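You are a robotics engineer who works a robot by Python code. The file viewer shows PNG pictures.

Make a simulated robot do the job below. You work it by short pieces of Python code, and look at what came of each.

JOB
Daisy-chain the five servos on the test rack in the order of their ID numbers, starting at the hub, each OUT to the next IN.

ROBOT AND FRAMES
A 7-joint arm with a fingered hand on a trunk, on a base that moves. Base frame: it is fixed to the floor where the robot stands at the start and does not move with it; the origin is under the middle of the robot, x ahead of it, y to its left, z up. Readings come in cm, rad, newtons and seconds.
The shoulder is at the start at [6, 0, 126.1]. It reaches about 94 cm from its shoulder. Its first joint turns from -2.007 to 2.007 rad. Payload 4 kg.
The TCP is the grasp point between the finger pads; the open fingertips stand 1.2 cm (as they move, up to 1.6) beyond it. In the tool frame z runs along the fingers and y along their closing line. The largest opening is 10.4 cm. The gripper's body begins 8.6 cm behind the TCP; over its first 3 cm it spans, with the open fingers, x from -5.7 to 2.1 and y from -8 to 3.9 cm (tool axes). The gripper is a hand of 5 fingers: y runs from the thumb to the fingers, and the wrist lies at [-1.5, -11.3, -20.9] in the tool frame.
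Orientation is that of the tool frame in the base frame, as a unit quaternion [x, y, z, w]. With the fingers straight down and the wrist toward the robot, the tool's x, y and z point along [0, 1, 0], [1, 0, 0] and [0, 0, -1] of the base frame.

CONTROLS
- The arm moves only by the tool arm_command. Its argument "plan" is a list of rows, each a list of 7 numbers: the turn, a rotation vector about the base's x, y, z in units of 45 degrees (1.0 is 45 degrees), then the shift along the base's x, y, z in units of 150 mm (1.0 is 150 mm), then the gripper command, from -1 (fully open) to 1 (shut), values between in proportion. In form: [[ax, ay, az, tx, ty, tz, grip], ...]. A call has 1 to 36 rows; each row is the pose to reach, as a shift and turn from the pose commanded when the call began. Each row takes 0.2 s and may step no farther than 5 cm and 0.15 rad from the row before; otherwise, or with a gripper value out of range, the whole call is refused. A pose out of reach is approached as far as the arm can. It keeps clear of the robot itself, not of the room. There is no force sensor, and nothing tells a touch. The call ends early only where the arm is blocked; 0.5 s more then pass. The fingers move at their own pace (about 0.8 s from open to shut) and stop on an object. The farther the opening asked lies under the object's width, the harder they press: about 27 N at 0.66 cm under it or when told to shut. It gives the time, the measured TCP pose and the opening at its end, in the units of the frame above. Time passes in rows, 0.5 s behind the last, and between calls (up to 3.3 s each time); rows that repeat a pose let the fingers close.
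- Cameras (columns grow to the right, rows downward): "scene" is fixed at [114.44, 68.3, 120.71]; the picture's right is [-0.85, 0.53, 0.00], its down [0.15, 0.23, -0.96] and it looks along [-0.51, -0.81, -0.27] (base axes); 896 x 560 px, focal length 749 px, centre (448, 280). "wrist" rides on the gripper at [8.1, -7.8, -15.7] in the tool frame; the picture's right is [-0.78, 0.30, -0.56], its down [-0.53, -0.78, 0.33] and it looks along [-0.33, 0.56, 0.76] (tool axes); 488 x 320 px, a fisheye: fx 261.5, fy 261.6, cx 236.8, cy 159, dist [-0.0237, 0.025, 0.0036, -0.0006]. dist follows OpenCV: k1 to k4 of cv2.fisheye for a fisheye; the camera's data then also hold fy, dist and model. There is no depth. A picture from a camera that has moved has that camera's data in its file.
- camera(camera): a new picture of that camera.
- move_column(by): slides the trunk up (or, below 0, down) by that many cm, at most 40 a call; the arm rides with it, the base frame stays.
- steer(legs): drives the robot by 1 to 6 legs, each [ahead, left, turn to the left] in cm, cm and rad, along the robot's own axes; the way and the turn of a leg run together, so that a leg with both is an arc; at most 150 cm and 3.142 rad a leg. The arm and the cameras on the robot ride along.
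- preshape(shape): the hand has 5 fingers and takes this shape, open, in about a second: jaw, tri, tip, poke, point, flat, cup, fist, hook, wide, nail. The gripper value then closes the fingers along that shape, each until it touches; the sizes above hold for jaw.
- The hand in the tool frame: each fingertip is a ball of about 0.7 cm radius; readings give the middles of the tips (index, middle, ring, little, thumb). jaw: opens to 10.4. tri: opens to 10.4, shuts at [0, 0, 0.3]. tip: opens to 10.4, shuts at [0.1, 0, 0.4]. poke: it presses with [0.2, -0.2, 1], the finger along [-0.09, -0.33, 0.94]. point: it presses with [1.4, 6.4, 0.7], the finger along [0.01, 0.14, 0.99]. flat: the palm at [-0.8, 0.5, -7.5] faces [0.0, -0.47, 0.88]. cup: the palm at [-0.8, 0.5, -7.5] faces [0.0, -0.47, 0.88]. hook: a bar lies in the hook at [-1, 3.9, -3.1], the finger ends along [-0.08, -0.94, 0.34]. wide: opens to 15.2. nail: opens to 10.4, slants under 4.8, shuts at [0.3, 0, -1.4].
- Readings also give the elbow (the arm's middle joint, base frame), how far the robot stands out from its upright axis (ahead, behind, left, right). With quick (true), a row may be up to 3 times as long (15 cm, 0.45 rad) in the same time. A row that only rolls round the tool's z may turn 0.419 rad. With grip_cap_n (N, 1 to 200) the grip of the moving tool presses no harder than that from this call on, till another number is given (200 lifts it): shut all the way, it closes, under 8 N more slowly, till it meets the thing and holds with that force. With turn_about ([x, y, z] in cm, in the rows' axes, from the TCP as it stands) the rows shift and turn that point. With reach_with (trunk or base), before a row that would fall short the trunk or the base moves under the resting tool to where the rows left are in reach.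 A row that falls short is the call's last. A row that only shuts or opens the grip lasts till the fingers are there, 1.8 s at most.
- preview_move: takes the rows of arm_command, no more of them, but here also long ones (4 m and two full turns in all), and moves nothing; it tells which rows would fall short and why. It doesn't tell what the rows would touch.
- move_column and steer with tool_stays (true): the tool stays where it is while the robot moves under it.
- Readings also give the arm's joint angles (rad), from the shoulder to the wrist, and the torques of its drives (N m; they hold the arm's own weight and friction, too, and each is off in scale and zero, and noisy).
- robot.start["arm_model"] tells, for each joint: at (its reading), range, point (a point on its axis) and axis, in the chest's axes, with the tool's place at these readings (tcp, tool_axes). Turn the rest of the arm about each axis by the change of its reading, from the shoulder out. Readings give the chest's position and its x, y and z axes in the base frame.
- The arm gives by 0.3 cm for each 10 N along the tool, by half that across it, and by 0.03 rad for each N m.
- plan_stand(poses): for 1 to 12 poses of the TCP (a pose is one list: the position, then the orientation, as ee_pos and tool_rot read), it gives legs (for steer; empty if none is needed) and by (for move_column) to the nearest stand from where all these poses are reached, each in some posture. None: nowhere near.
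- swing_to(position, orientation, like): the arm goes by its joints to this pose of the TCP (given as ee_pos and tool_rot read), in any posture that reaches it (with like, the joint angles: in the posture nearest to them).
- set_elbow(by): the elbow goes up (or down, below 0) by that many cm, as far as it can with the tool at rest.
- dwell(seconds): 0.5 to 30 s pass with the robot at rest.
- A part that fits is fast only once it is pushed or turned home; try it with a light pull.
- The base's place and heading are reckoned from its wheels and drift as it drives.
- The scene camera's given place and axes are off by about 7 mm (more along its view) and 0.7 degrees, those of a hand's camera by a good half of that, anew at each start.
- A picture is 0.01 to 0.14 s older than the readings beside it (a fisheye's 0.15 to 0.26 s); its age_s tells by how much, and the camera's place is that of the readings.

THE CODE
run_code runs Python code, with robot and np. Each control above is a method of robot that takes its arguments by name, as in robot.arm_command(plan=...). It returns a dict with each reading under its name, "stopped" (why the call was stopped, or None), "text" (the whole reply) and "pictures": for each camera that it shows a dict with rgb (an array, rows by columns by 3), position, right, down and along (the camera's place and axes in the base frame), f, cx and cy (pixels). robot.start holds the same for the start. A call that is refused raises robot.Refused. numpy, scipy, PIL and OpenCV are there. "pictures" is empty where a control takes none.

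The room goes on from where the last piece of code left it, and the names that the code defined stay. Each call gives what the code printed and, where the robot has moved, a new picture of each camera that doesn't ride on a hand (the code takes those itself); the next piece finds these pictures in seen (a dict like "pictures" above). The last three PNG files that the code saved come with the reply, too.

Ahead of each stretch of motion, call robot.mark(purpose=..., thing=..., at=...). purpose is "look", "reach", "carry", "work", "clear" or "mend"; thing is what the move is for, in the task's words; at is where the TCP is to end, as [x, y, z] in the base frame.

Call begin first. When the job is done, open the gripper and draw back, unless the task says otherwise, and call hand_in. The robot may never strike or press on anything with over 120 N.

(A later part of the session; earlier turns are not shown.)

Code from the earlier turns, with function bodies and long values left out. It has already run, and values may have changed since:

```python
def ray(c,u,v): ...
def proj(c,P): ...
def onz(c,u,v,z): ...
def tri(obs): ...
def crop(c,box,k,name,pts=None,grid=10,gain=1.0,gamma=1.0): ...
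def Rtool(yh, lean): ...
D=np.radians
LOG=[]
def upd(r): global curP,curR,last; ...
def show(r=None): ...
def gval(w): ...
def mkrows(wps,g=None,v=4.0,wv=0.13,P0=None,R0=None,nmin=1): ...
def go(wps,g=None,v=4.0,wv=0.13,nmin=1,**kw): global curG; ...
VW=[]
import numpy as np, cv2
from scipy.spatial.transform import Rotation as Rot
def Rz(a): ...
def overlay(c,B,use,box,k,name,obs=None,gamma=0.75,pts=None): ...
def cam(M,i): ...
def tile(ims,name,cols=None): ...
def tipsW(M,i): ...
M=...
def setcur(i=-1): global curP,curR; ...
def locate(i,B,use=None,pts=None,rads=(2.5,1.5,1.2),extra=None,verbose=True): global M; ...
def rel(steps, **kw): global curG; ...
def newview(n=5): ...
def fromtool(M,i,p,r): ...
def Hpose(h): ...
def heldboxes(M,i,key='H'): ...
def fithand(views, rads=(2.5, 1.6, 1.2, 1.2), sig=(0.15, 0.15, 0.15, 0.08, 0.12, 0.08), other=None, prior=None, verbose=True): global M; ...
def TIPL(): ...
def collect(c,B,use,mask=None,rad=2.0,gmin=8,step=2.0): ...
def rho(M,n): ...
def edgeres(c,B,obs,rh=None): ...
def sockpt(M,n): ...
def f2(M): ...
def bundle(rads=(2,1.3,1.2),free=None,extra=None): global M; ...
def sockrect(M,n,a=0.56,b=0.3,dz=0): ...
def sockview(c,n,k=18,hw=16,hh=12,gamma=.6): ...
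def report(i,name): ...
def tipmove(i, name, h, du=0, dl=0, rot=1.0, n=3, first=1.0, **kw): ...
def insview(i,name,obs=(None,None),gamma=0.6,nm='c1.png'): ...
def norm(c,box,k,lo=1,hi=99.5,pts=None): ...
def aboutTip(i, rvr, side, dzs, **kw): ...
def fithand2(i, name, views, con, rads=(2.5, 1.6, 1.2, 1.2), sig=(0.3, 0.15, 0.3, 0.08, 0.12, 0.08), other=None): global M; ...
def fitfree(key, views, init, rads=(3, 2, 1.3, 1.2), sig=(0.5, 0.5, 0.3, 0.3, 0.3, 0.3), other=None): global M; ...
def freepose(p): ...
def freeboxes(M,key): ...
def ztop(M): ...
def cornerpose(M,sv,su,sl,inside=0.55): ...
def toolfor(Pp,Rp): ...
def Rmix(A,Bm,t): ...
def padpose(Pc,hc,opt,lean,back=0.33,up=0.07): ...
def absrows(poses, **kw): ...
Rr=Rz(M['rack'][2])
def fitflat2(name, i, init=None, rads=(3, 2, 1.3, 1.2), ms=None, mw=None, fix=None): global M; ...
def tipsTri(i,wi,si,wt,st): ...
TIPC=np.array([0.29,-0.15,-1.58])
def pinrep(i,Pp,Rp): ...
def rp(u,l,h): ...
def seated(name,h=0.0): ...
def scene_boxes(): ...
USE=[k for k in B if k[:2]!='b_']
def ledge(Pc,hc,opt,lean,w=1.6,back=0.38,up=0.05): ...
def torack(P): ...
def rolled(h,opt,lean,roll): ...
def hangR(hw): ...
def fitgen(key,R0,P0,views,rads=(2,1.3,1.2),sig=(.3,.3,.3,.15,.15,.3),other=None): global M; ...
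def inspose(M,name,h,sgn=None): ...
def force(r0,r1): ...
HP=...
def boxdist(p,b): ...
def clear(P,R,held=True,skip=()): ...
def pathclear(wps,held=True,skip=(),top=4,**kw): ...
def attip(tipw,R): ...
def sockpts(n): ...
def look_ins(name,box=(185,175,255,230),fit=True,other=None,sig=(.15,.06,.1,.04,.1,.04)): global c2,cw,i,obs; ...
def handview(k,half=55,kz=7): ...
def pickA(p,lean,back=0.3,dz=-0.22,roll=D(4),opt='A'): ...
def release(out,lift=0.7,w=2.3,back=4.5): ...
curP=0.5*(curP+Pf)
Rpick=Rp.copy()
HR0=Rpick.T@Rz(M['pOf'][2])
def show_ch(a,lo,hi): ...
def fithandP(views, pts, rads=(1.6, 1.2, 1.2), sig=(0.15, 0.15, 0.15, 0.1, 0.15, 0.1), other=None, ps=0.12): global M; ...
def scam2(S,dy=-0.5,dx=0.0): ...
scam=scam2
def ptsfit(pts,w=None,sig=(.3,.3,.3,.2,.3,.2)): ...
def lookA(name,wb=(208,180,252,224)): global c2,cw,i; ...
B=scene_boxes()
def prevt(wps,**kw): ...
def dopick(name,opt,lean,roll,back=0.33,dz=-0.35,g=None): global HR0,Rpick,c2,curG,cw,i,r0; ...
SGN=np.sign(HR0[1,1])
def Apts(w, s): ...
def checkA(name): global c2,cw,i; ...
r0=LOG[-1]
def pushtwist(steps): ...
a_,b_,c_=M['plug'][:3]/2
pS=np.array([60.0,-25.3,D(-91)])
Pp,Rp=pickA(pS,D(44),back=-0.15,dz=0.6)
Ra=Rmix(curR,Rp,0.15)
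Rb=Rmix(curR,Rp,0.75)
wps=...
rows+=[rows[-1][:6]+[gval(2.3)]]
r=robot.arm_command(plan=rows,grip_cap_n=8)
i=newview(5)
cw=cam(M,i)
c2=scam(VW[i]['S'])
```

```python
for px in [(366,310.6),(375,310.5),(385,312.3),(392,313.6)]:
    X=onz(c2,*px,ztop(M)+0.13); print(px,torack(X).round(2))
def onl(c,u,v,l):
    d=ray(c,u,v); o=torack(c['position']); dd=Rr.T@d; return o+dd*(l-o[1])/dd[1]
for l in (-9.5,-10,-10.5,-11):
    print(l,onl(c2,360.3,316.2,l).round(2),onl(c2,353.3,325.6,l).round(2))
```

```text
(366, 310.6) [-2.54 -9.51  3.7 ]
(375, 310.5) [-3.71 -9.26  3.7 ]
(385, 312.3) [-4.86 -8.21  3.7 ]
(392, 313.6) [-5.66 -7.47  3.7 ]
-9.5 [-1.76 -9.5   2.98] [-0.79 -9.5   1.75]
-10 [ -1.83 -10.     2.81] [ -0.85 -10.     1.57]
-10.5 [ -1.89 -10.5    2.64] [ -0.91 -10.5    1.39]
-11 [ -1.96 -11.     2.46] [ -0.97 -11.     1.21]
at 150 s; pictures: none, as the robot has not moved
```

```python
Rh=Rtool(M['rack'][2]+D(30),0.0); Ph=rp(-2.5,-10,8.3)-Rh@TIPC
wps=[(curP+[0.5,0.5,4.5],Rmix(curR,Rh,0.15),2.5),(Ph+[-2.5,-2,0.3],Rmix(curR,Rh,0.85)),(Ph,Rh,2.5)]
pathclear(wps,held=False); t=prevt(wps); print(t)
robot.mark(purpose='mend',thing='red plug hanging behind servo ID 3',at=[float(x) for x in Ph])
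r=go(wps)
i=newview(2); i=newview(6); ob=locate(i,B,USE); cw=cam(M,i); c2=scam(VW[i]['S'])
crop(cw,(0,0,488,320),2.4,'b.png',gamma=0.8,grid=20)
a=proj(cw,rp(-1.5,-10.3,2.2))[0]
tile([crop(cw,(int(a[0]-25),int(a[1]-25),int(a[0]+25),int(a[1]+25)),13,None,gamma=0.8,grid=5),crop(c2,(343,305,373,335),21,None,gamma=0.8,grid=5)],'a.png')
```

```text
rows 8 [('dip', (3.3, 'table', 1)), ('thumb', (3.3, 'table', 1)), ('idx', (3.4, 'table', 1)), ('tip', (3.9, 'table', 1)), ('pip', (4.6, 'table', 1)), ('mpip', (4.7, 'b_2in', 8))]
(8, 'every row is in reach')
t 152.4 stopped None pos [73.84, -18.22, 91.76] rot [0.626, 0.78, 0.001, 0.002] w 2.31 tips [0.16, 1.91, -1.35] [0.2, -1.95, -1.5]
  q [0.237, 1.127, -0.318, 1.477, -1.436, -0.59, 1.096] tau [0.12, -20.8, -1.89, -4.63, 0.57, -0.49, -0.07] elbow [48.8, -7.3, 141.0] chest [12.28, 0.06, 126.31]
  rows 8 err [-0.17  0.06 -0.06] [-0.05 -0.25  0.37]
view 109 n 613 rms 0.78 corr [ 0.034 -0.142  0.077 -0.001  0.    -0.005] tool [ 73.976 -18.189  91.748]
at 152 s; pictures: scene, b.png, a.png
```

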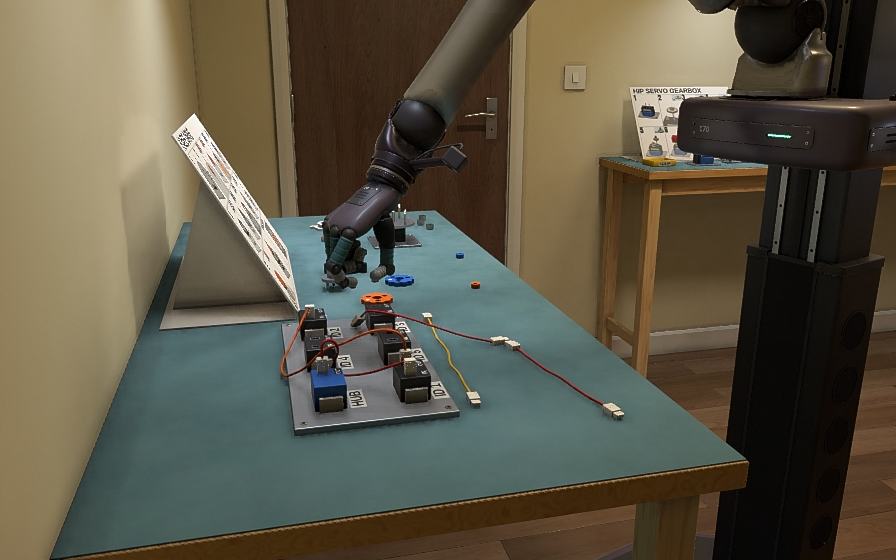

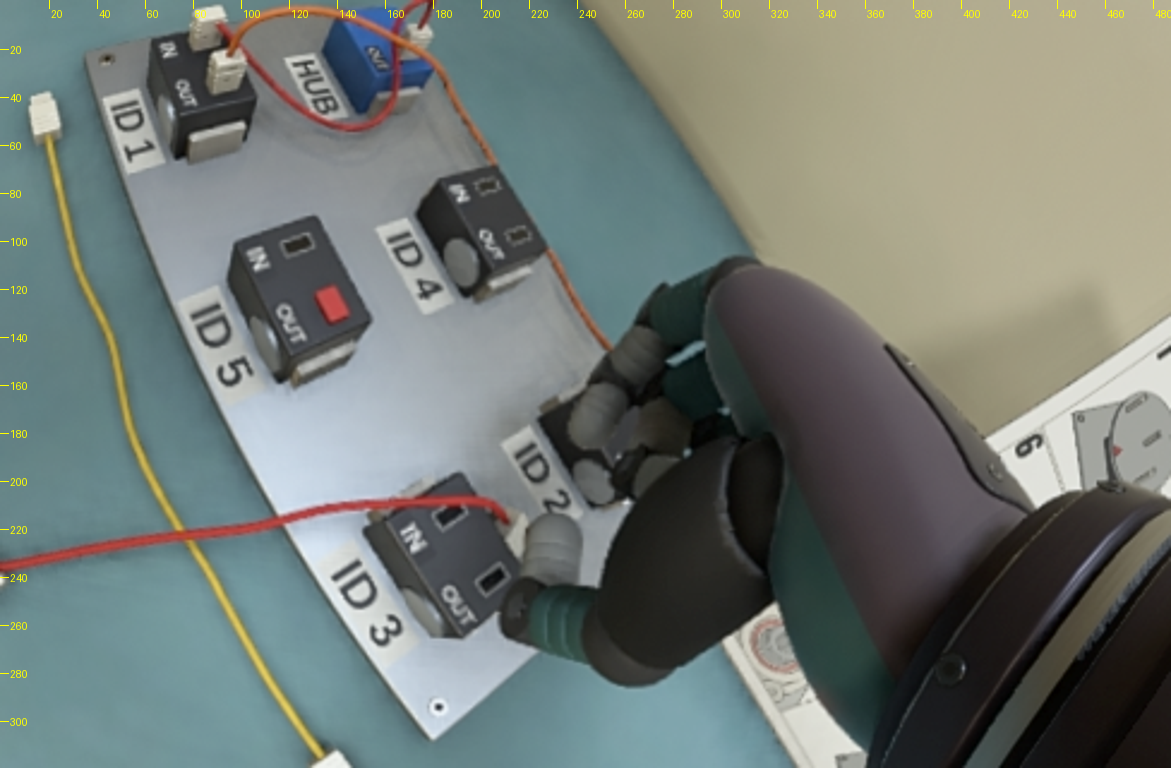

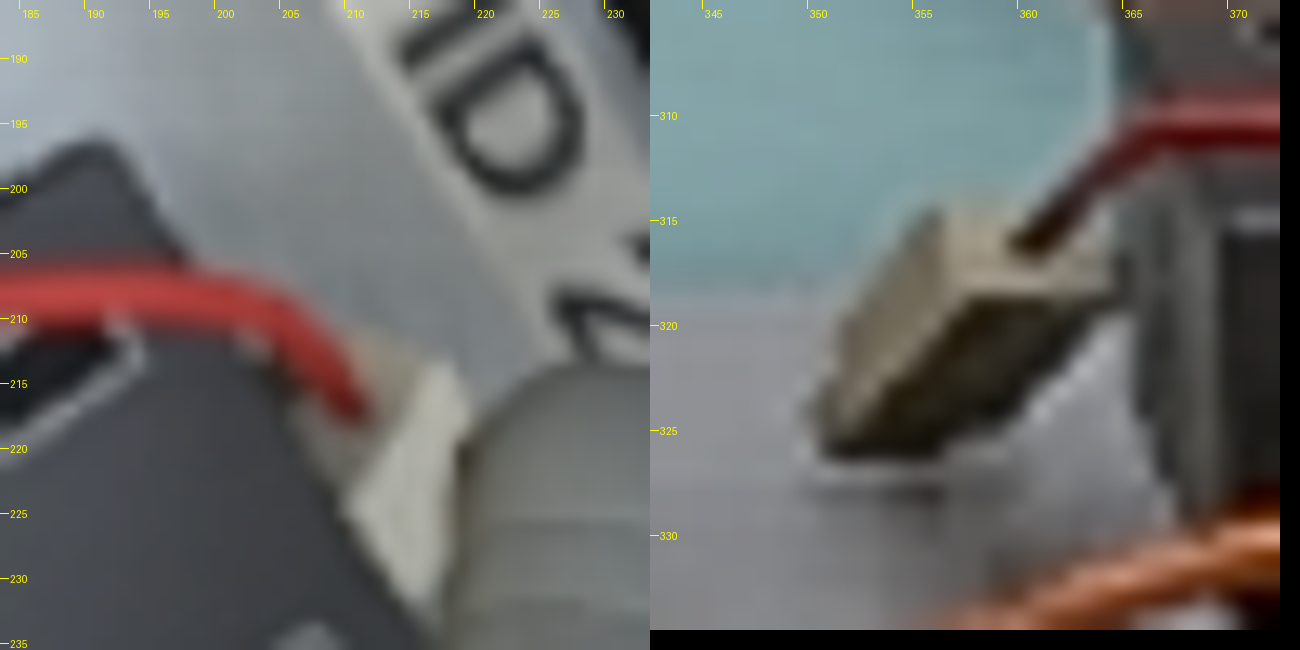

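```python
def centreline(c,xs,yguess,half=5,kind='red'):
    g=c['rgb'].astype(float); s=g[...,0]-0.5*(g[...,1]+g[...,2]); out=[]
    for x in xs:
        y0=int(round(yguess(x))); ys=np.arange(y0-half,y0+half+1); w=np.clip(s[ys,x]-max(8,0.3*s[ys,x].max()),0,None)
        if w.sum()>0: out.append((x,(ys*w).sum()/w.sum()))
    return np.array(out)
Lw=centreline(cw,range(10,200,2),lambda x: np.interp(x,[0,80,115,150,190],[236,222,217,209.5,208]))
Ls=centreline(c2,range(368,488,2),lambda x: np.interp(x,[368,392,410,430,460,490],[310.5,313.5,318.5,326,335,341]),half=4)
pts3=[]
for u,v in Lw[::4]:
    d=ray(cw,u,v); ts=np.linspace(10,45,1400); P=cw['position']+ts[:,None]*d; q_=proj(c2,P)
    ok=(q_[:,0]>Ls[0,0])&(q_[:,0]<Ls[-1,0]); e=np.abs(q_[:,1]-np.interp(q_[:,0],Ls[:,0],Ls[:,1]))+1e3*~ok; k=e.argmin()
    if e[k]<0.3: pts3.append(torack(P[k]))
print(np.array(pts3).round(2))
```

```text
[[-17.01  -3.53   0.53]
 [-16.32  -3.74   0.67]
 [-15.63  -3.96   0.81]
 [-14.97  -4.17   0.95]
 [-14.32  -4.39   1.13]
 [-13.68  -4.63   1.31]
 [-13.06  -4.86   1.48]
 [-12.46  -5.11   1.68]
 [-11.82  -5.28   1.9 ]
 [-11.3   -5.62   2.02]
 [-10.71  -5.85   1.97]
 [-10.19  -6.13   2.51]
 [ -9.62  -6.35   2.6 ]
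 [ -9.03  -6.53   2.76]
 [ -8.45  -6.69   2.97]
 [ -7.86  -6.86   3.13]
 [ -7.31  -7.07   3.32]
 [ -6.77  -7.32   3.42]
 [ -6.22  -7.6    3.5 ]
 [ -5.69  -7.89   3.61]
 [ -5.14  -8.16   3.7 ]
 [ -4.57  -8.45   3.76]
 [ -4.01  -8.78   3.81]
 [ -3.41  -9.11   3.82]]
at 152 s; pictures: none, as the robot has not moved
```

```python
setcur(i)
Rg=Rtool(M['rack'][2]+D(66),0.0); Pg=rp(-6.95,-7.23,3.36)-Rg@(TIPC+[0.03,0,0.12])
wps=[(Pg+[0,0,2.2],Rg,2.5),(Pg,Rg,1.0)]
pathclear(wps,held=False)
robot.mark(purpose='mend',thing='cable of the red plug hanging behind servo ID 3',at=[float(x) for x in Pg])
rows=mkrows(wps,gval(1.8)); rows+=[rows[-1][:6]+[1.0]]*2
r=robot.arm_command(plan=rows,grip_cap_n=6); curG=1.0; upd(r); show()
i=newview(2); i=newview(4); cw=cam(M,i); c2=scam(VW[i]['S'])
tile([crop(cw,(185,160,285,240),7,None,gamma=0.7),crop(c2,(345,275,445,355),7,None,gamma=0.7)],'a.png')
```

```text
rows 7 [('thumb', (0.5, 's3', 7)), ('mdip', (0.9, 's3', 7)), ('pip', (1.0, 's5', 7)), ('idx', (1.3, 's3', 7)), ('dip', (1.3, 'k5-1', 7)), ('tip', (1.7, 's3', 7))]
t 155.8 stopped None pos [70.83, -14.21, 87.01] rot [0.358, 0.934, 0.003, -0.002] w 0.0 tips [0.4, 0.39, -1.27] [0.23, -0.87, -1.51]
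  q [0.265, 1.274, -0.323, 1.332, -1.726, -0.913, 0.831] tau [-0.56, -21.75, -1.55, -4.46, 0.5, -0.63, -0.01] elbow [50.57, -8.84, 136.47] chest [12.29, 0.06, 126.31]
at 157 s; pictures: scene, a.png
```

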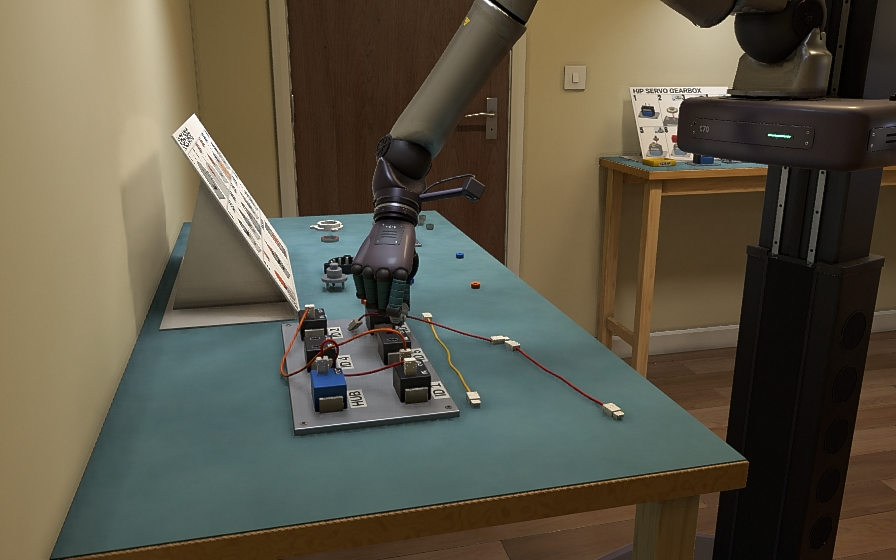

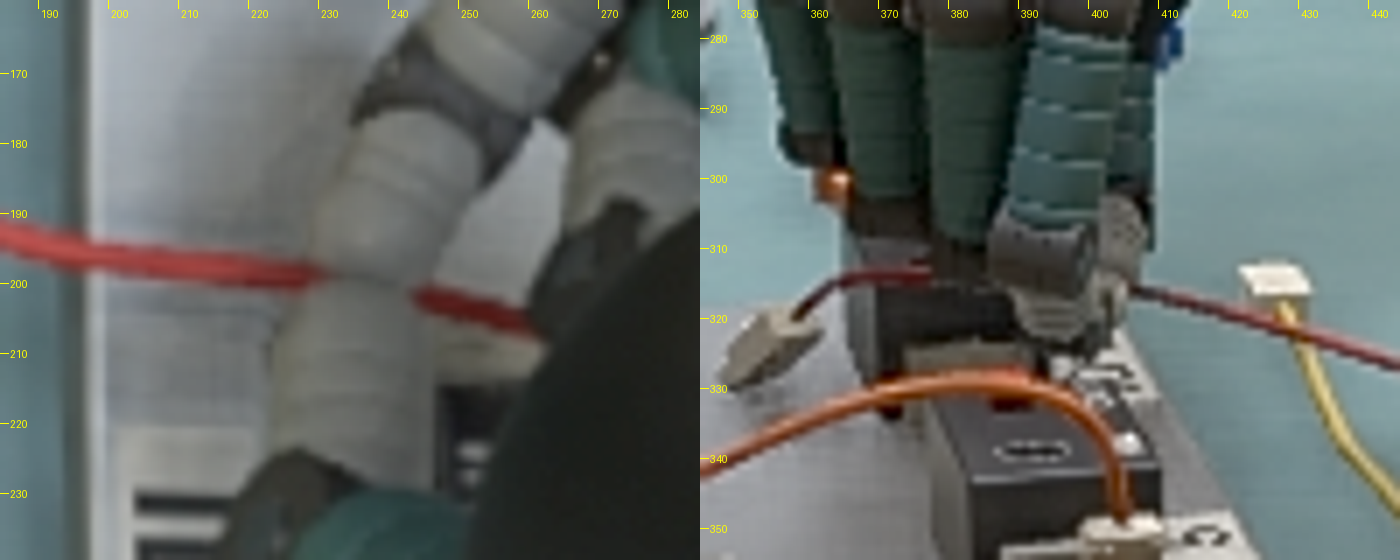

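```python
z0=M['z0'][0]
def pinpose(Pw,yh): 
    R=Rtool(yh,0.0); return np.array(Pw)-R@TIPC,R
y0=M['rack'][2]+D(66)
wps=[pinpose(rp(-7.6,-7.0,6.5),y0)+(1.5,),pinpose(rp(-9.8,-7.6,9.0),y0-D(6))+(2.0,),pinpose([63.0,-16.5,z0+8.0],D(18))+(2.2,),pinpose([60.2,-18.6,z0+4.8],D(0))+(1.8,),pinpose([60.1,-17.8,z0+1.5],D(-1))+(1.0,)]
pathclear(wps,held=False); print(prevt(wps))
robot.mark(purpose='mend',thing='red plug, by its cable, to a free patch of table',at=[float(x) for x in wps[-1][0]])
r=go(wps)
i=newview(2); i=newview(4); cw=cam(M,i); c2=scam(VW[i]['S'])
tile([crop(cw,(120,100,360,300),3,None,gamma=0.8,grid=20),crop(c2,(390,260,530,360),6,None,gamma=0.7)],'a.png')
```

```text
rows 14 [('idx', (0.6, 'table', 14)), ('dip', (0.6, 'table', 14)), ('thumb', (0.7, 'table', 14)), ('tip', (1.7, 'table', 14)), ('mpip', (1.9, 'table', 14)), ('mdip', (2.3, 's3', 1))]
(14, 'every row is in reach')
t 160.4 stopped None pos [60.37, -18.15, 84.97] rot [0.714, 0.7, -0.002, -0.003] w 0.0 tips [0.43, 0.45, -1.35] [0.23, -0.87, -1.51]
  q [0.291, 1.175, -0.295, 1.869, -0.749, -0.693, 0.471] tau [-0.59, -18.03, -1.91, -1.33, 0.31, -0.75, -0.06] elbow [48.83, -9.23, 139.57] chest [12.26, 0.12, 126.05]
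  rows 14 err [ 0.13 -0.06 -0.05] [ 0.08  0.4  -0.13]
at 161 s; pictures: scene, a.png
```

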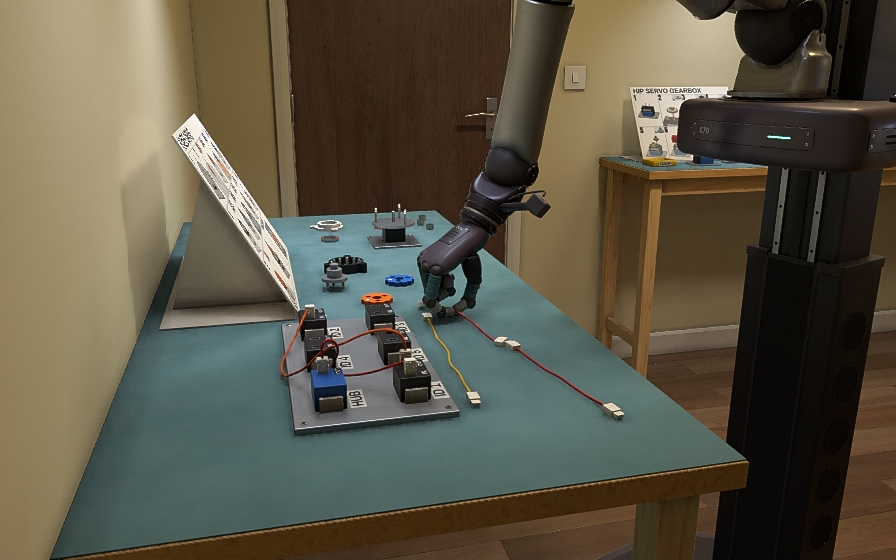

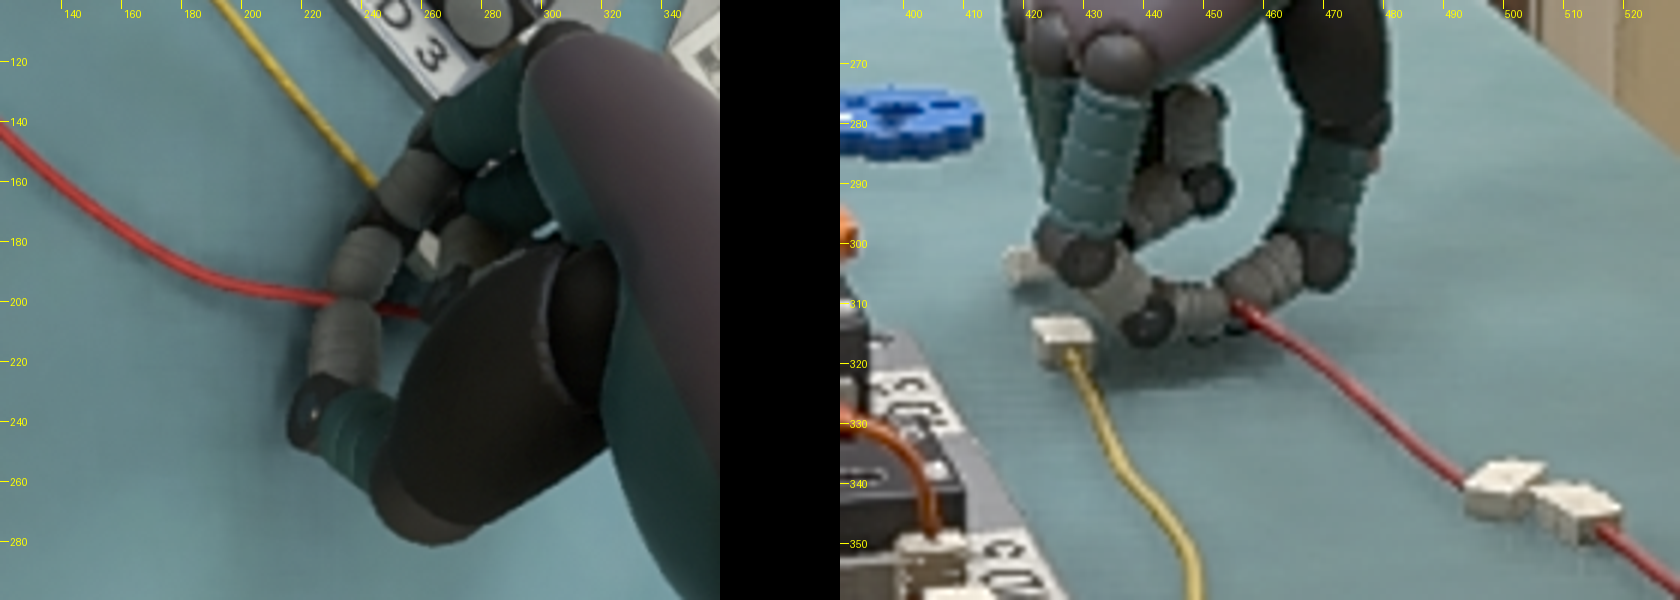

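```python
X=onz(c2,422,303.5,z0+0.4); print(X)
M['pAr']=np.array([X[0]-0.3,X[1],D(-88)])
Ppre,Rpre=pickA(M['pAr'],D(34),dz=4.0)
robot.mark(purpose='reach',thing='red plug laid on the table',at=[float(x) for x in Ppre-[0,0,4]])
rows=[[0,0,0,0,0,0,gval(2.3)]]; curG=gval(2.3)
rows+=mkrows([(curP+[0,-0.3,2.0],curR,1.5),(Ppre,Rpre,2.5)])
r=robot.arm_command(plan=rows); upd(r); show()
i=newview(2); i=newview(5); cw=cam(M,i); c2=scam(VW[i]['S'])
tile([crop(cw,(120,120,280,260),4.3,None,gamma=0.8,grid=10),crop(c2,(390,260,530,360),6,None,gamma=0.7)],'a.png')
```

```text
[ 60.998 -24.952  85.504]
t 163.3 stopped None pos [60.97, -25.97, 88.74] rot [0.67, 0.681, -0.178, 0.235] w 2.38 tips [0.17, 1.92, -1.43] [0.23, -1.86, -1.45]
  q [-0.086, 1.302, -0.602, 1.951, -0.052, -0.84, -0.028] tau [-1.04, -16.7, -4.79, -0.42, 0.69, -0.97, -0.05] elbow [51.68, 3.13, 135.47] chest [12.25, 0.16, 126.05]
at 163 s; pictures: scene, a.png
```

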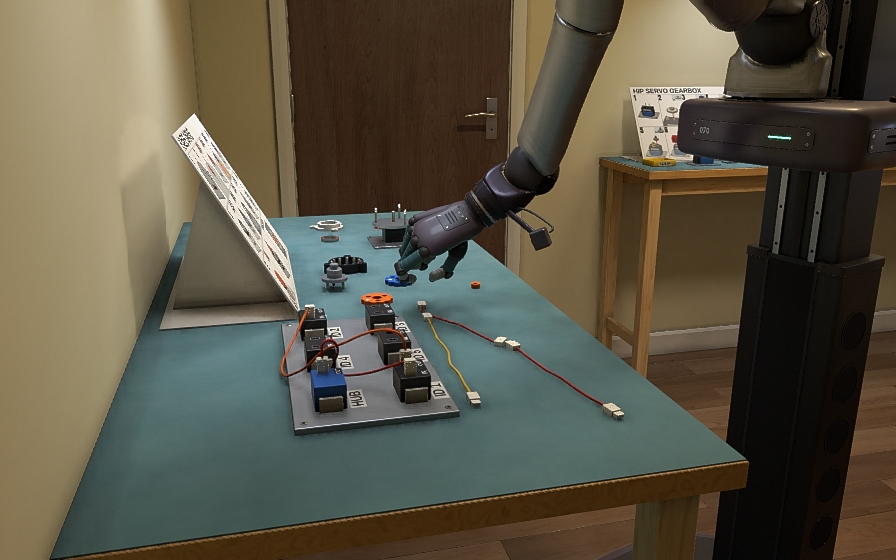

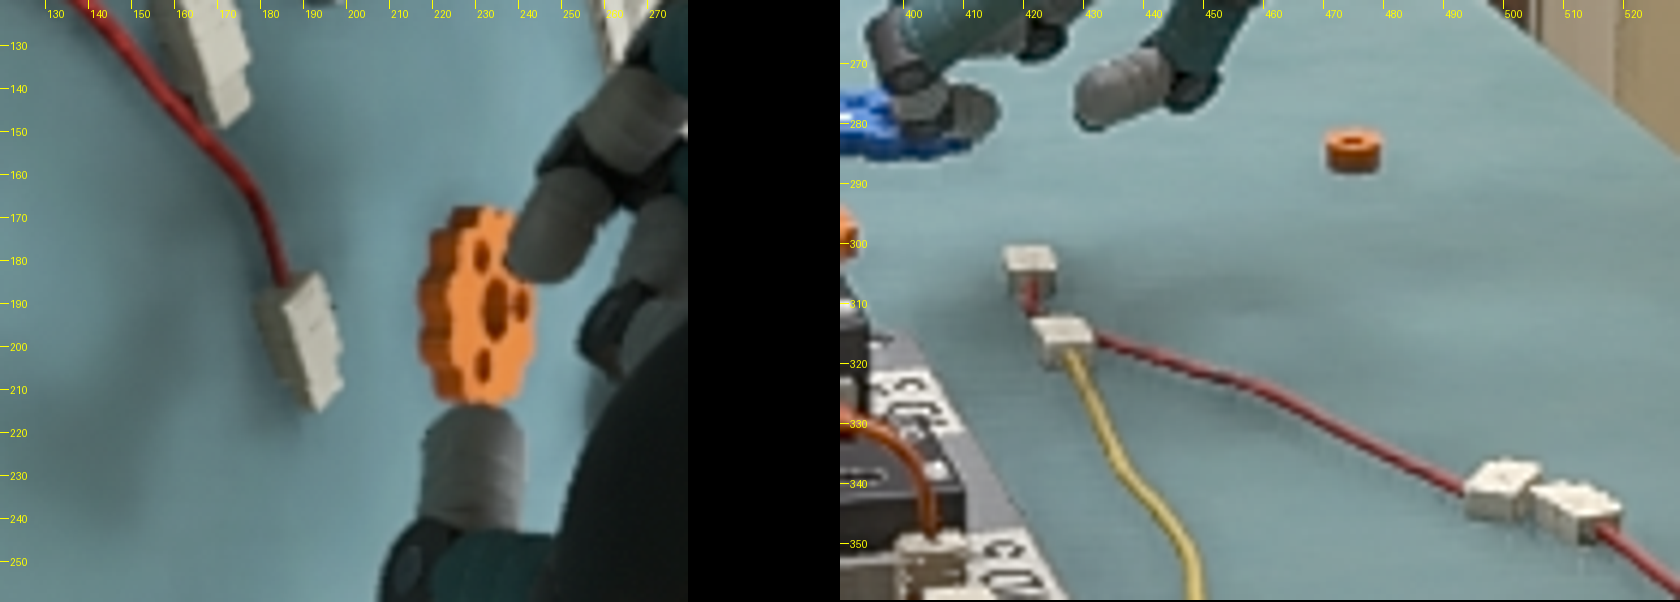

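```python
X,res=tri([(cw,191.5,195.5),(c2,421.0,302.0)]); print(X,res)
fitflat2('Ar',i,init=[X[0],X[1],D(-118)],rads=(4,3,2,1.3,1.2))
cw=cam(M,i)
G,res=tri([(cw,235.0,191.3),(c2,376.5,296.8)]); print('gear top centre',G,G[2]-z0,res,'radius',np.linalg.norm(onz(cw,232,167,G[2])-G),np.linalg.norm(onz(cw,232,213,G[2])-G))
def cylclear(P,R,G,rad,opening=0.0):
    o={}
    for k,(v,r_) in HP.items():
        v=np.array(v,float)
        if k in('idx','dip','pip'): v=v+[0,opening,0]
        w=P+R@v; dh=max(0,np.linalg.norm(w[:2]-G[:2])-rad); dz=max(0,w[2]-G[2]); o[k]=round(float(np.hypot(dh,dz)-r_),2)
    return sorted(o.items(),key=lambda kv:kv[1])[:3]
for dh in (0,10,20):
  for lean in (36,44):
    p=M['pAr']+[0,0,D(dh)]; Pp,Rp=pickA(p,D(lean),dz=0.15); print(dh,lean,cylclear(Pp,Rp,G,2.3,0.7))
```

```text
[ 61.126 -25.043  85.76 ] [array([-0.3, -0. ]), array([-0.1, -0.1])]
Ar [ 61.148 -25.08   -1.987] -113.8 n 241 rms 0.83 corr [0.053 0.005 0.085]
gear top centre [ 65.622 -30.927  85.795] 0.6911869997678224 [array([-0.7, -0.1]), array([-0.2, -0.4])] radius 2.45110473121413 2.198654645477133
0 36 [('dip', 1.82), ('mpip', 2.54), ('pip', 2.87)]
0 44 [('dip', 1.79), ('mpip', 2.7), ('pip', 2.89)]
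10 36 [('dip', 2.4), ('mpip', 2.88), ('idx', 3.19)]
10 44 [('dip', 2.36), ('mpip', 3.07), ('idx', 3.18)]
20 36 [('dip', 3.01), ('mpip', 3.28), ('idx', 3.49)]
20 44 [('dip', 2.97), ('idx', 3.47), ('mpip', 3.5)]
at 163 s; pictures: f.png
```

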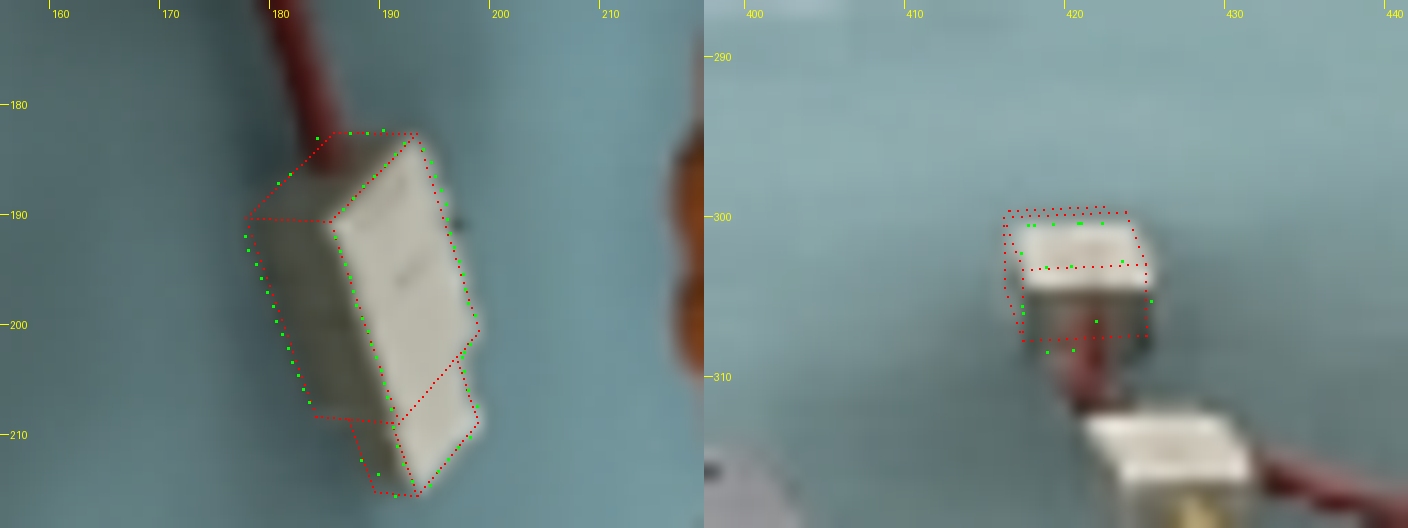

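```python
def dopick(name,opt,lean,roll,back=0.38,dz=-0.3,g=None,dh=0.0):
    global Rpick,HR0,r0,i,cw,c2,curG,Ppick,SGN
    p=M['p'+name]+[0,0,dh]
    Pp,Rp=pickA(p,lean,back=back,dz=dz,roll=roll,opt=opt); r0=LOG[-1]
    rows=mkrows([(Pp+[0,0,2.3],Rp,1.2),(Pp+[0,0,0.8],Rp,1.0),(Pp,Rp,0.4)],g)
    rows+=[rows[-1][:6]+[1.0]]
    r=robot.arm_command(plan=rows,grip_cap_n=24); curG=1.0; upd(r); show()
    r=rel([([0,0,0],None,1.0)]*2,grip_cap_n=26); print('err',curP-Pp,force(r0,LOG[-1]))
    Rpick=Rp; Ppick=Pp; HR0=Rp.T@Rz(p[2]); M['H']=np.r_[TIPC+[0,-0.12,0]+HR0@[back+0.03,0,-0.62],0,0,0]; SGN=np.sign(HR0[1,1])
    i=newview(2); i=newview(4); cw=cam(M,i); c2=scam(VW[i]['S']); Bh=heldboxes(M,i)
    a=proj(c2,Bh['bH'][0])[0]
    tile([overlay(cw,Bh,list(Bh),(200,165,270,225),10,None,gamma=0.7),crop(c2,(int(a[0]-32),int(a[1]-32),int(a[0]+33),int(a[1]+23)),10.9,None,gamma=0.7)],'a.png')
setcur(i)
robot.mark(purpose='reach',thing='red plug laid on the table',at=[float(x) for x in pickA(M['pAr'],D(44))[0]])
dopick('Ar','A',D(44),D(3))
```

```text
t 166.2 stopped None pos [60.93, -25.75, 85.09] rot [0.781, 0.497, -0.303, 0.229] w 0.78 tips [0.4, 0.94, -1.33] [0.18, -1.43, -1.52]
  q [-0.534, 1.679, -0.857, 1.71, 0.895, -0.183, -0.145] tau [-0.64, -14.95, -4.08, 1.32, 0.15, 0.22, 0.07] elbow [48.17, 17.68, 122.78] chest [12.21, 0.28, 126.22]
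t 167.2 stopped None pos [60.91, -25.71, 85.06] rot [0.781, 0.497, -0.303, 0.229] w 0.65 tips [0.4, 0.94, -1.33] [0.17, -1.29, -1.44]
  q [-0.534, 1.679, -0.855, 1.71, 0.895, -0.185, -0.143] tau [-0.24, -14.56, -4.41, 1.44, 0.19, 0.04, 0.06] elbow [48.17, 17.68, 122.78] chest [12.2, 0.29, 126.22]
err [-0.046  0.298  0.502] (array([3.326, 1.036, 0.735]), np.float64(2.174154137536))
at 167 s; pictures: scene, a.png
```

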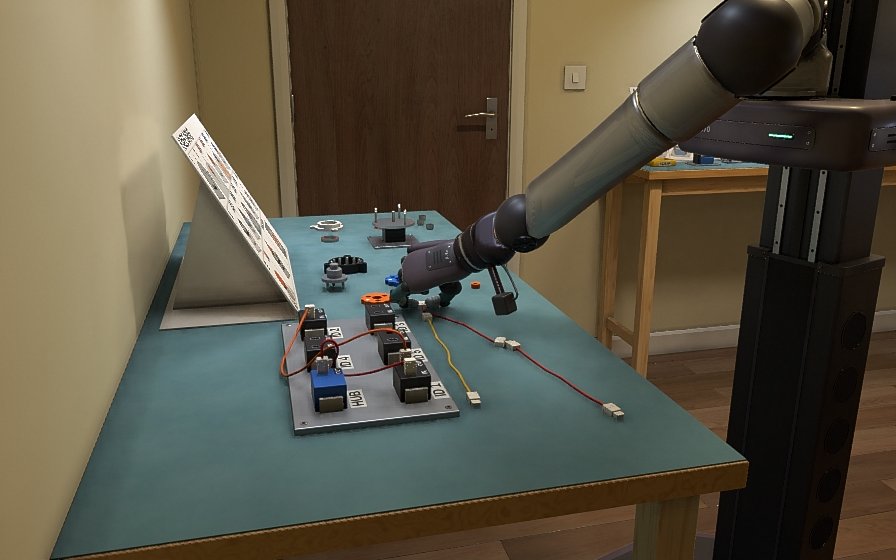

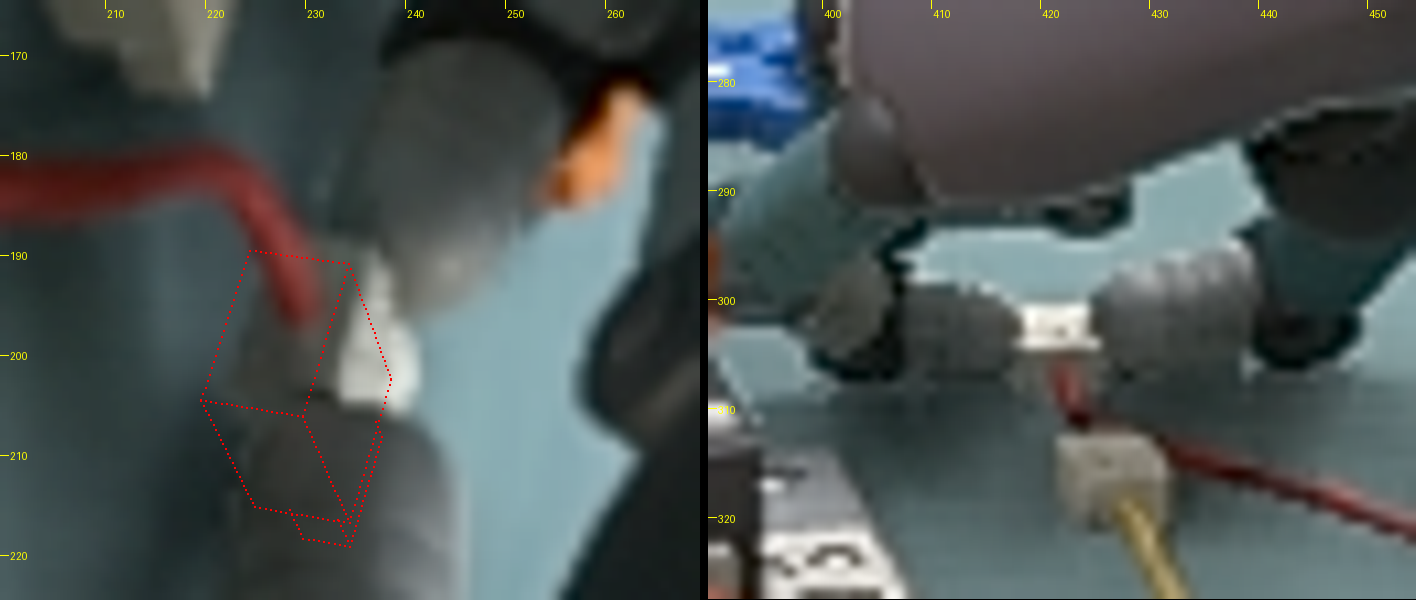

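```python
def flatR(h): return Rz(h)
def cornerTool(sv,su,sl,inside,up):
    Pc,hc=cornerpose(M,sv,su,sl,inside); P,R=toolfor(Pc+[0,0,up],Rz(hc)); return P,R
M['H']=np.r_[TIPC+[0,-0.12,0]+HR0@[0.42,0,-0.52],0,0,0]
curP=Ppick.copy(); curR=Rpick.copy()
Pc1,Rc1=cornerTool('3',-1,1,0.68,0.6)
wps=[(curP+[0,0,2.2],curR,0.9),(0.55*curP+0.45*Pc1+[0,0,4.2],Rmix(curR,Rc1,0.5),3),(Pc1+[0,0,1.0],Rc1,2.5),(Pc1,Rc1,1.0)]
pathclear(wps); t=prevt(wps); print(t)
robot.mark(purpose='carry',thing='red plug to the corner of servo ID 3, to seat it deeper in the fingers',at=[float(x) for x in Pc1])
r=go(wps)
i=newview(2); i=newview(6); ob=locate(i,B,USE); cw=cam(M,i); c2=scam(VW[i]['S']); Bh=heldboxes(M,i)
a=proj(c2,Bh['bH'][0])[0]; sb=(int(a[0]-22),int(a[1]-18),int(a[0]+22),int(a[1]+22))
tile([overlay(cw,{**B,**Bh},['s3','bH','nH'],(200,172,260,232),11,None,gamma=0.8),overlay(c2,Bh,list(Bh),sb,16,None,gamma=0.7)],'a.png')
tile([crop(cw,(200,172,260,232),11,None,gamma=0.8,grid=5),crop(c2,sb,16,None,gamma=0.7,grid=5)],'b.png')
```

```text
rows 11 [('plug', (0.1, 'table', 1)), ('dip', (0.2, 'table', 1)), ('idx', (0.3, 'table', 1)), ('thumb', (0.3, 'table', 1)), ('nose', (0.3, 'table', 1)), ('tip', (0.8, 'table', 1))]
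(11, 'every row is in reach')
t 170.0 stopped None pos [71.69, -16.29, 89.31] rot [0.491, 0.784, -0.178, 0.336] w 0.59 tips [0.54, 0.86, -1.4] [0.17, -1.29, -1.44]
  q [-0.319, 1.379, -0.654, 1.805, -0.058, -0.873, -0.192] tau [-0.65, -18.05, -5.11, -0.66, 0.75, -0.94, 0.05] elbow [50.56, 10.64, 132.68] chest [12.24, 0.25, 126.22]
  rows 11 err [-0.2   0.13  0.09] [-0.59 -0.2  -0.08]
view 119 n 424 rms 0.95 corr [ 0.103 -0.053  0.044 -0.    -0.002 -0.001] tool [ 71.762 -16.229  89.394]
at 170 s; pictures: scene, a.png, b.png
```

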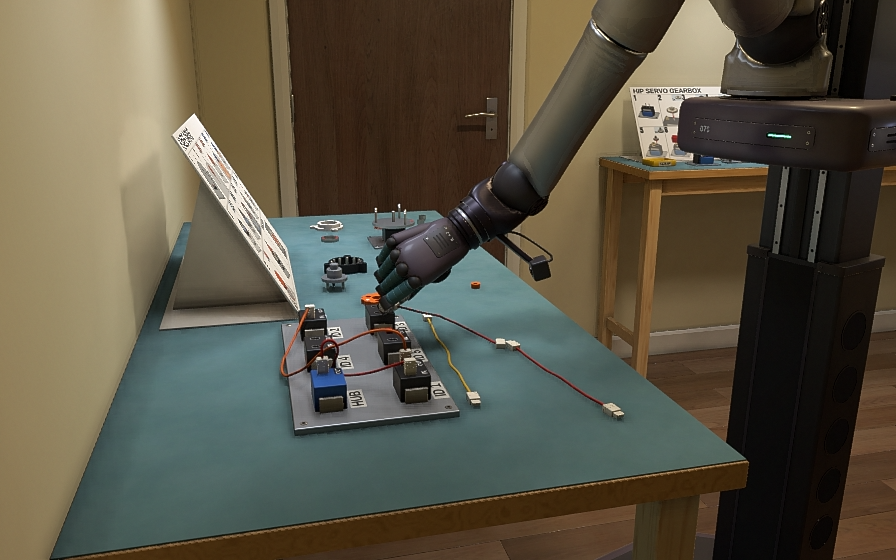

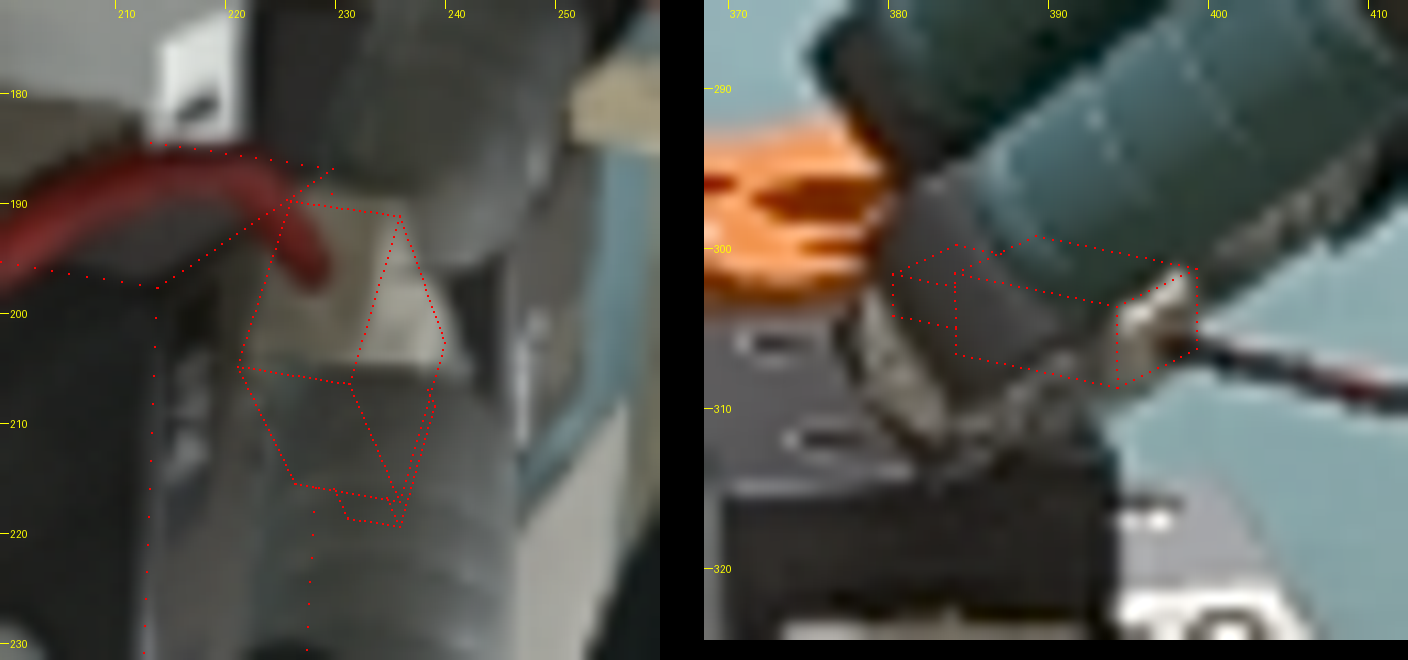

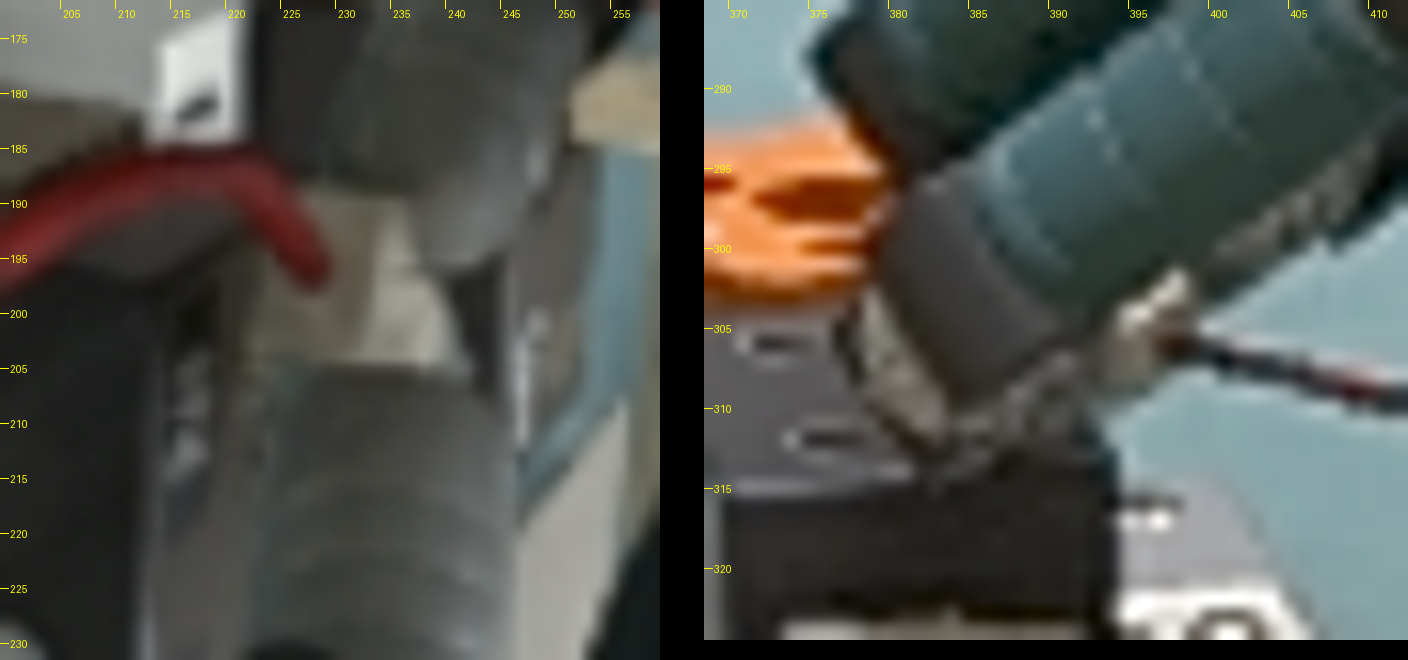

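```python
sy=np.sign(Hpose(M['H'])[1][1,1])
pts=Apts([(225.0,188.7),(235.0,189.6),(221.3,203.6),(231.6,204.6),(241.3,202.5)],[None]*3)+[(c2,[-a_,sy*b_,c_],np.array([394.4,304.6]),i),(c2,[-a_,sy*b_,-c_],np.array([394.5,309.4]),i),(c2,[-a_,-sy*b_,c_],np.array([398.8,302.4]),i)]
ptsfit(pts)
def cornerrep(sv,su,sl):
    Pc,hc=cornerpose(M,sv,su,sl,0.0); Pp_,Rp_=fromtool(M,i,*Hpose(M['H'])); Rc=Rz(hc)
    print('plug centre',Rc.T@(Pp_-Pc),'ypr',np.degrees(Rot.from_matrix(Rc.T@Rp_).as_euler('ZYX')).round(1),'balls',(tipsW(M,i)-Pc)@Rc)
    return Rc.T@(Pp_-Pc),(tipsW(M,i)-Pc)@Rc
dC,bl=cornerrep('3',-1,1); Bh=heldboxes(M,i)
tile([overlay(cw,{**B,**Bh},['s3','bH','nH'],(200,172,260,232),11,None,gamma=0.8),overlay(c2,Bh,list(Bh),sb,16,None,gamma=0.7)],'a.png')
```

```text
H [ 0.354 -0.247 -0.965] [ 3.8 -5.4 -0.6] res [ 0.3  0.4  0.1 -0.1 -0.2  0.2 -0.4 -0.2 -0.3 -0.4 -0.3 -0.1 -0.5 -0.1  0.6 -0.7] pinch [-0.336  0.028  0.528]
plug centre [0.412 0.025 0.798] ypr [-2.3 -5.9 -3.2] balls [[-0.026  1.122  1.032]
 [ 0.211 -1.04   1.214]]
at 170 s; pictures: a.png
```

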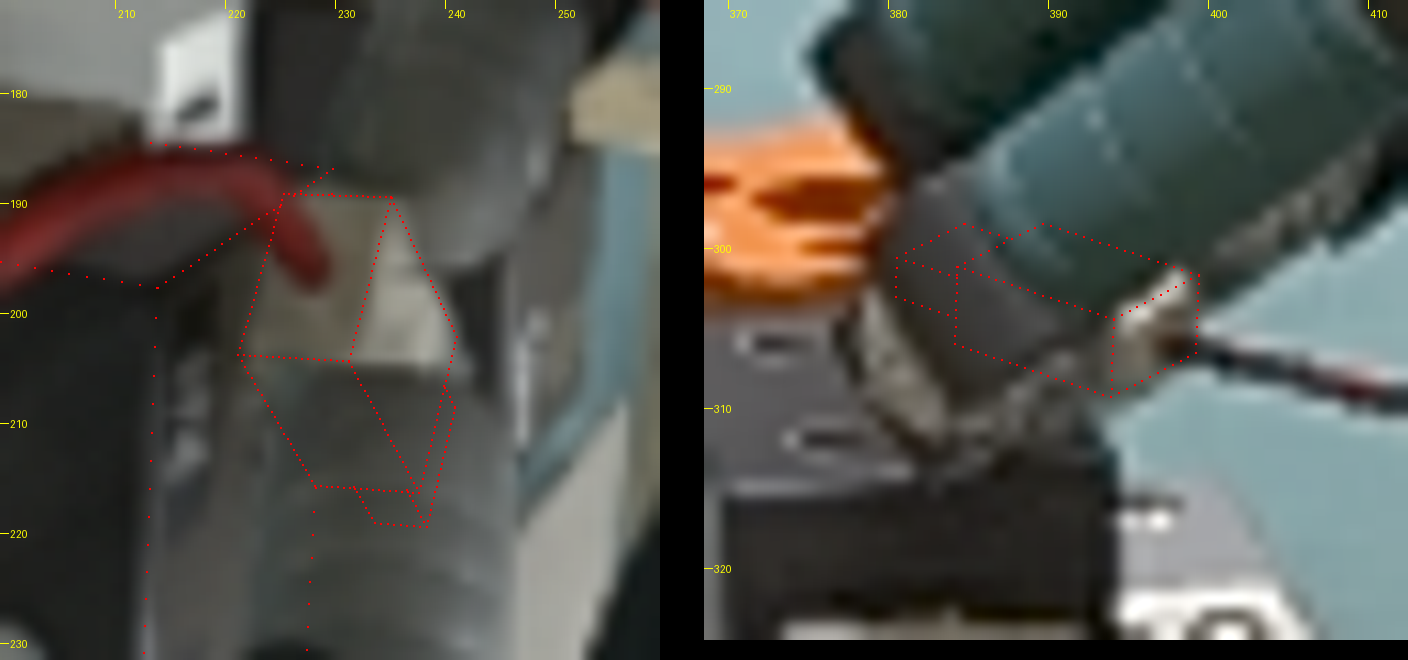

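```python
Pc,hc=cornerpose(M,'3',-1,1,0.0); lat=Rz(hc)@[0.2,-0.03,0]; r0=LOG[-1]
robot.mark(purpose='work',thing='seat the red plug deeper in the fingers on the corner of servo ID 3',at=[float(x) for x in curP+lat-[0,0,1.2]])
r=rel([(lat+[0,0,-z],None,None) for z in (0.45,0.8,1.05,1.3,1.5)],grip_cap_n=3)
print(force(r0,LOG[-1]))
i=newview(2); i=newview(6); ob=locate(i,B,USE); cw=cam(M,i); c2=scam(VW[i]['S']); Bh=heldboxes(M,i); dC,bl=cornerrep('3',-1,1)
tile([overlay(cw,{**B,**Bh},['s3','bH','nH'],(205,172,265,232),11,None,gamma=0.8),crop(cw,(205,172,265,232),11,None,gamma=0.7,grid=5),crop(c2,sb,14,None,gamma=0.7,grid=5)],'a.png')
```

```text
t 171.6 stopped None pos [71.62, -16.4, 88.38] rot [0.492, 0.784, -0.176, 0.336] w 0.88 tips [0.43, 1.14, -1.31] [0.16, -1.2, -1.71]
  q [-0.309, 1.41, -0.646, 1.777, -0.04, -0.876, -0.197] tau [-0.33, -14.37, -1.42, -0.74, -0.38, 0.17, 0.16] elbow [51.17, 10.75, 131.83] chest [12.09, 0.24, 126.24]
(array([-3.039,  0.422, 11.286]), np.float64(8.803701697809386))
view 121 n 376 rms 1.02 corr [ 0.234 -0.001  0.1    0.001 -0.008 -0.004] tool [ 71.762 -16.361  88.3  ]
plug centre [ 0.532 -0.033 -0.289] ypr [-2.3 -5.6 -3.3] balls [[ 0.238  1.344 -0.029]
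 [ 0.151 -1.016  0.334]]
at 172 s; pictures: scene, a.png
```

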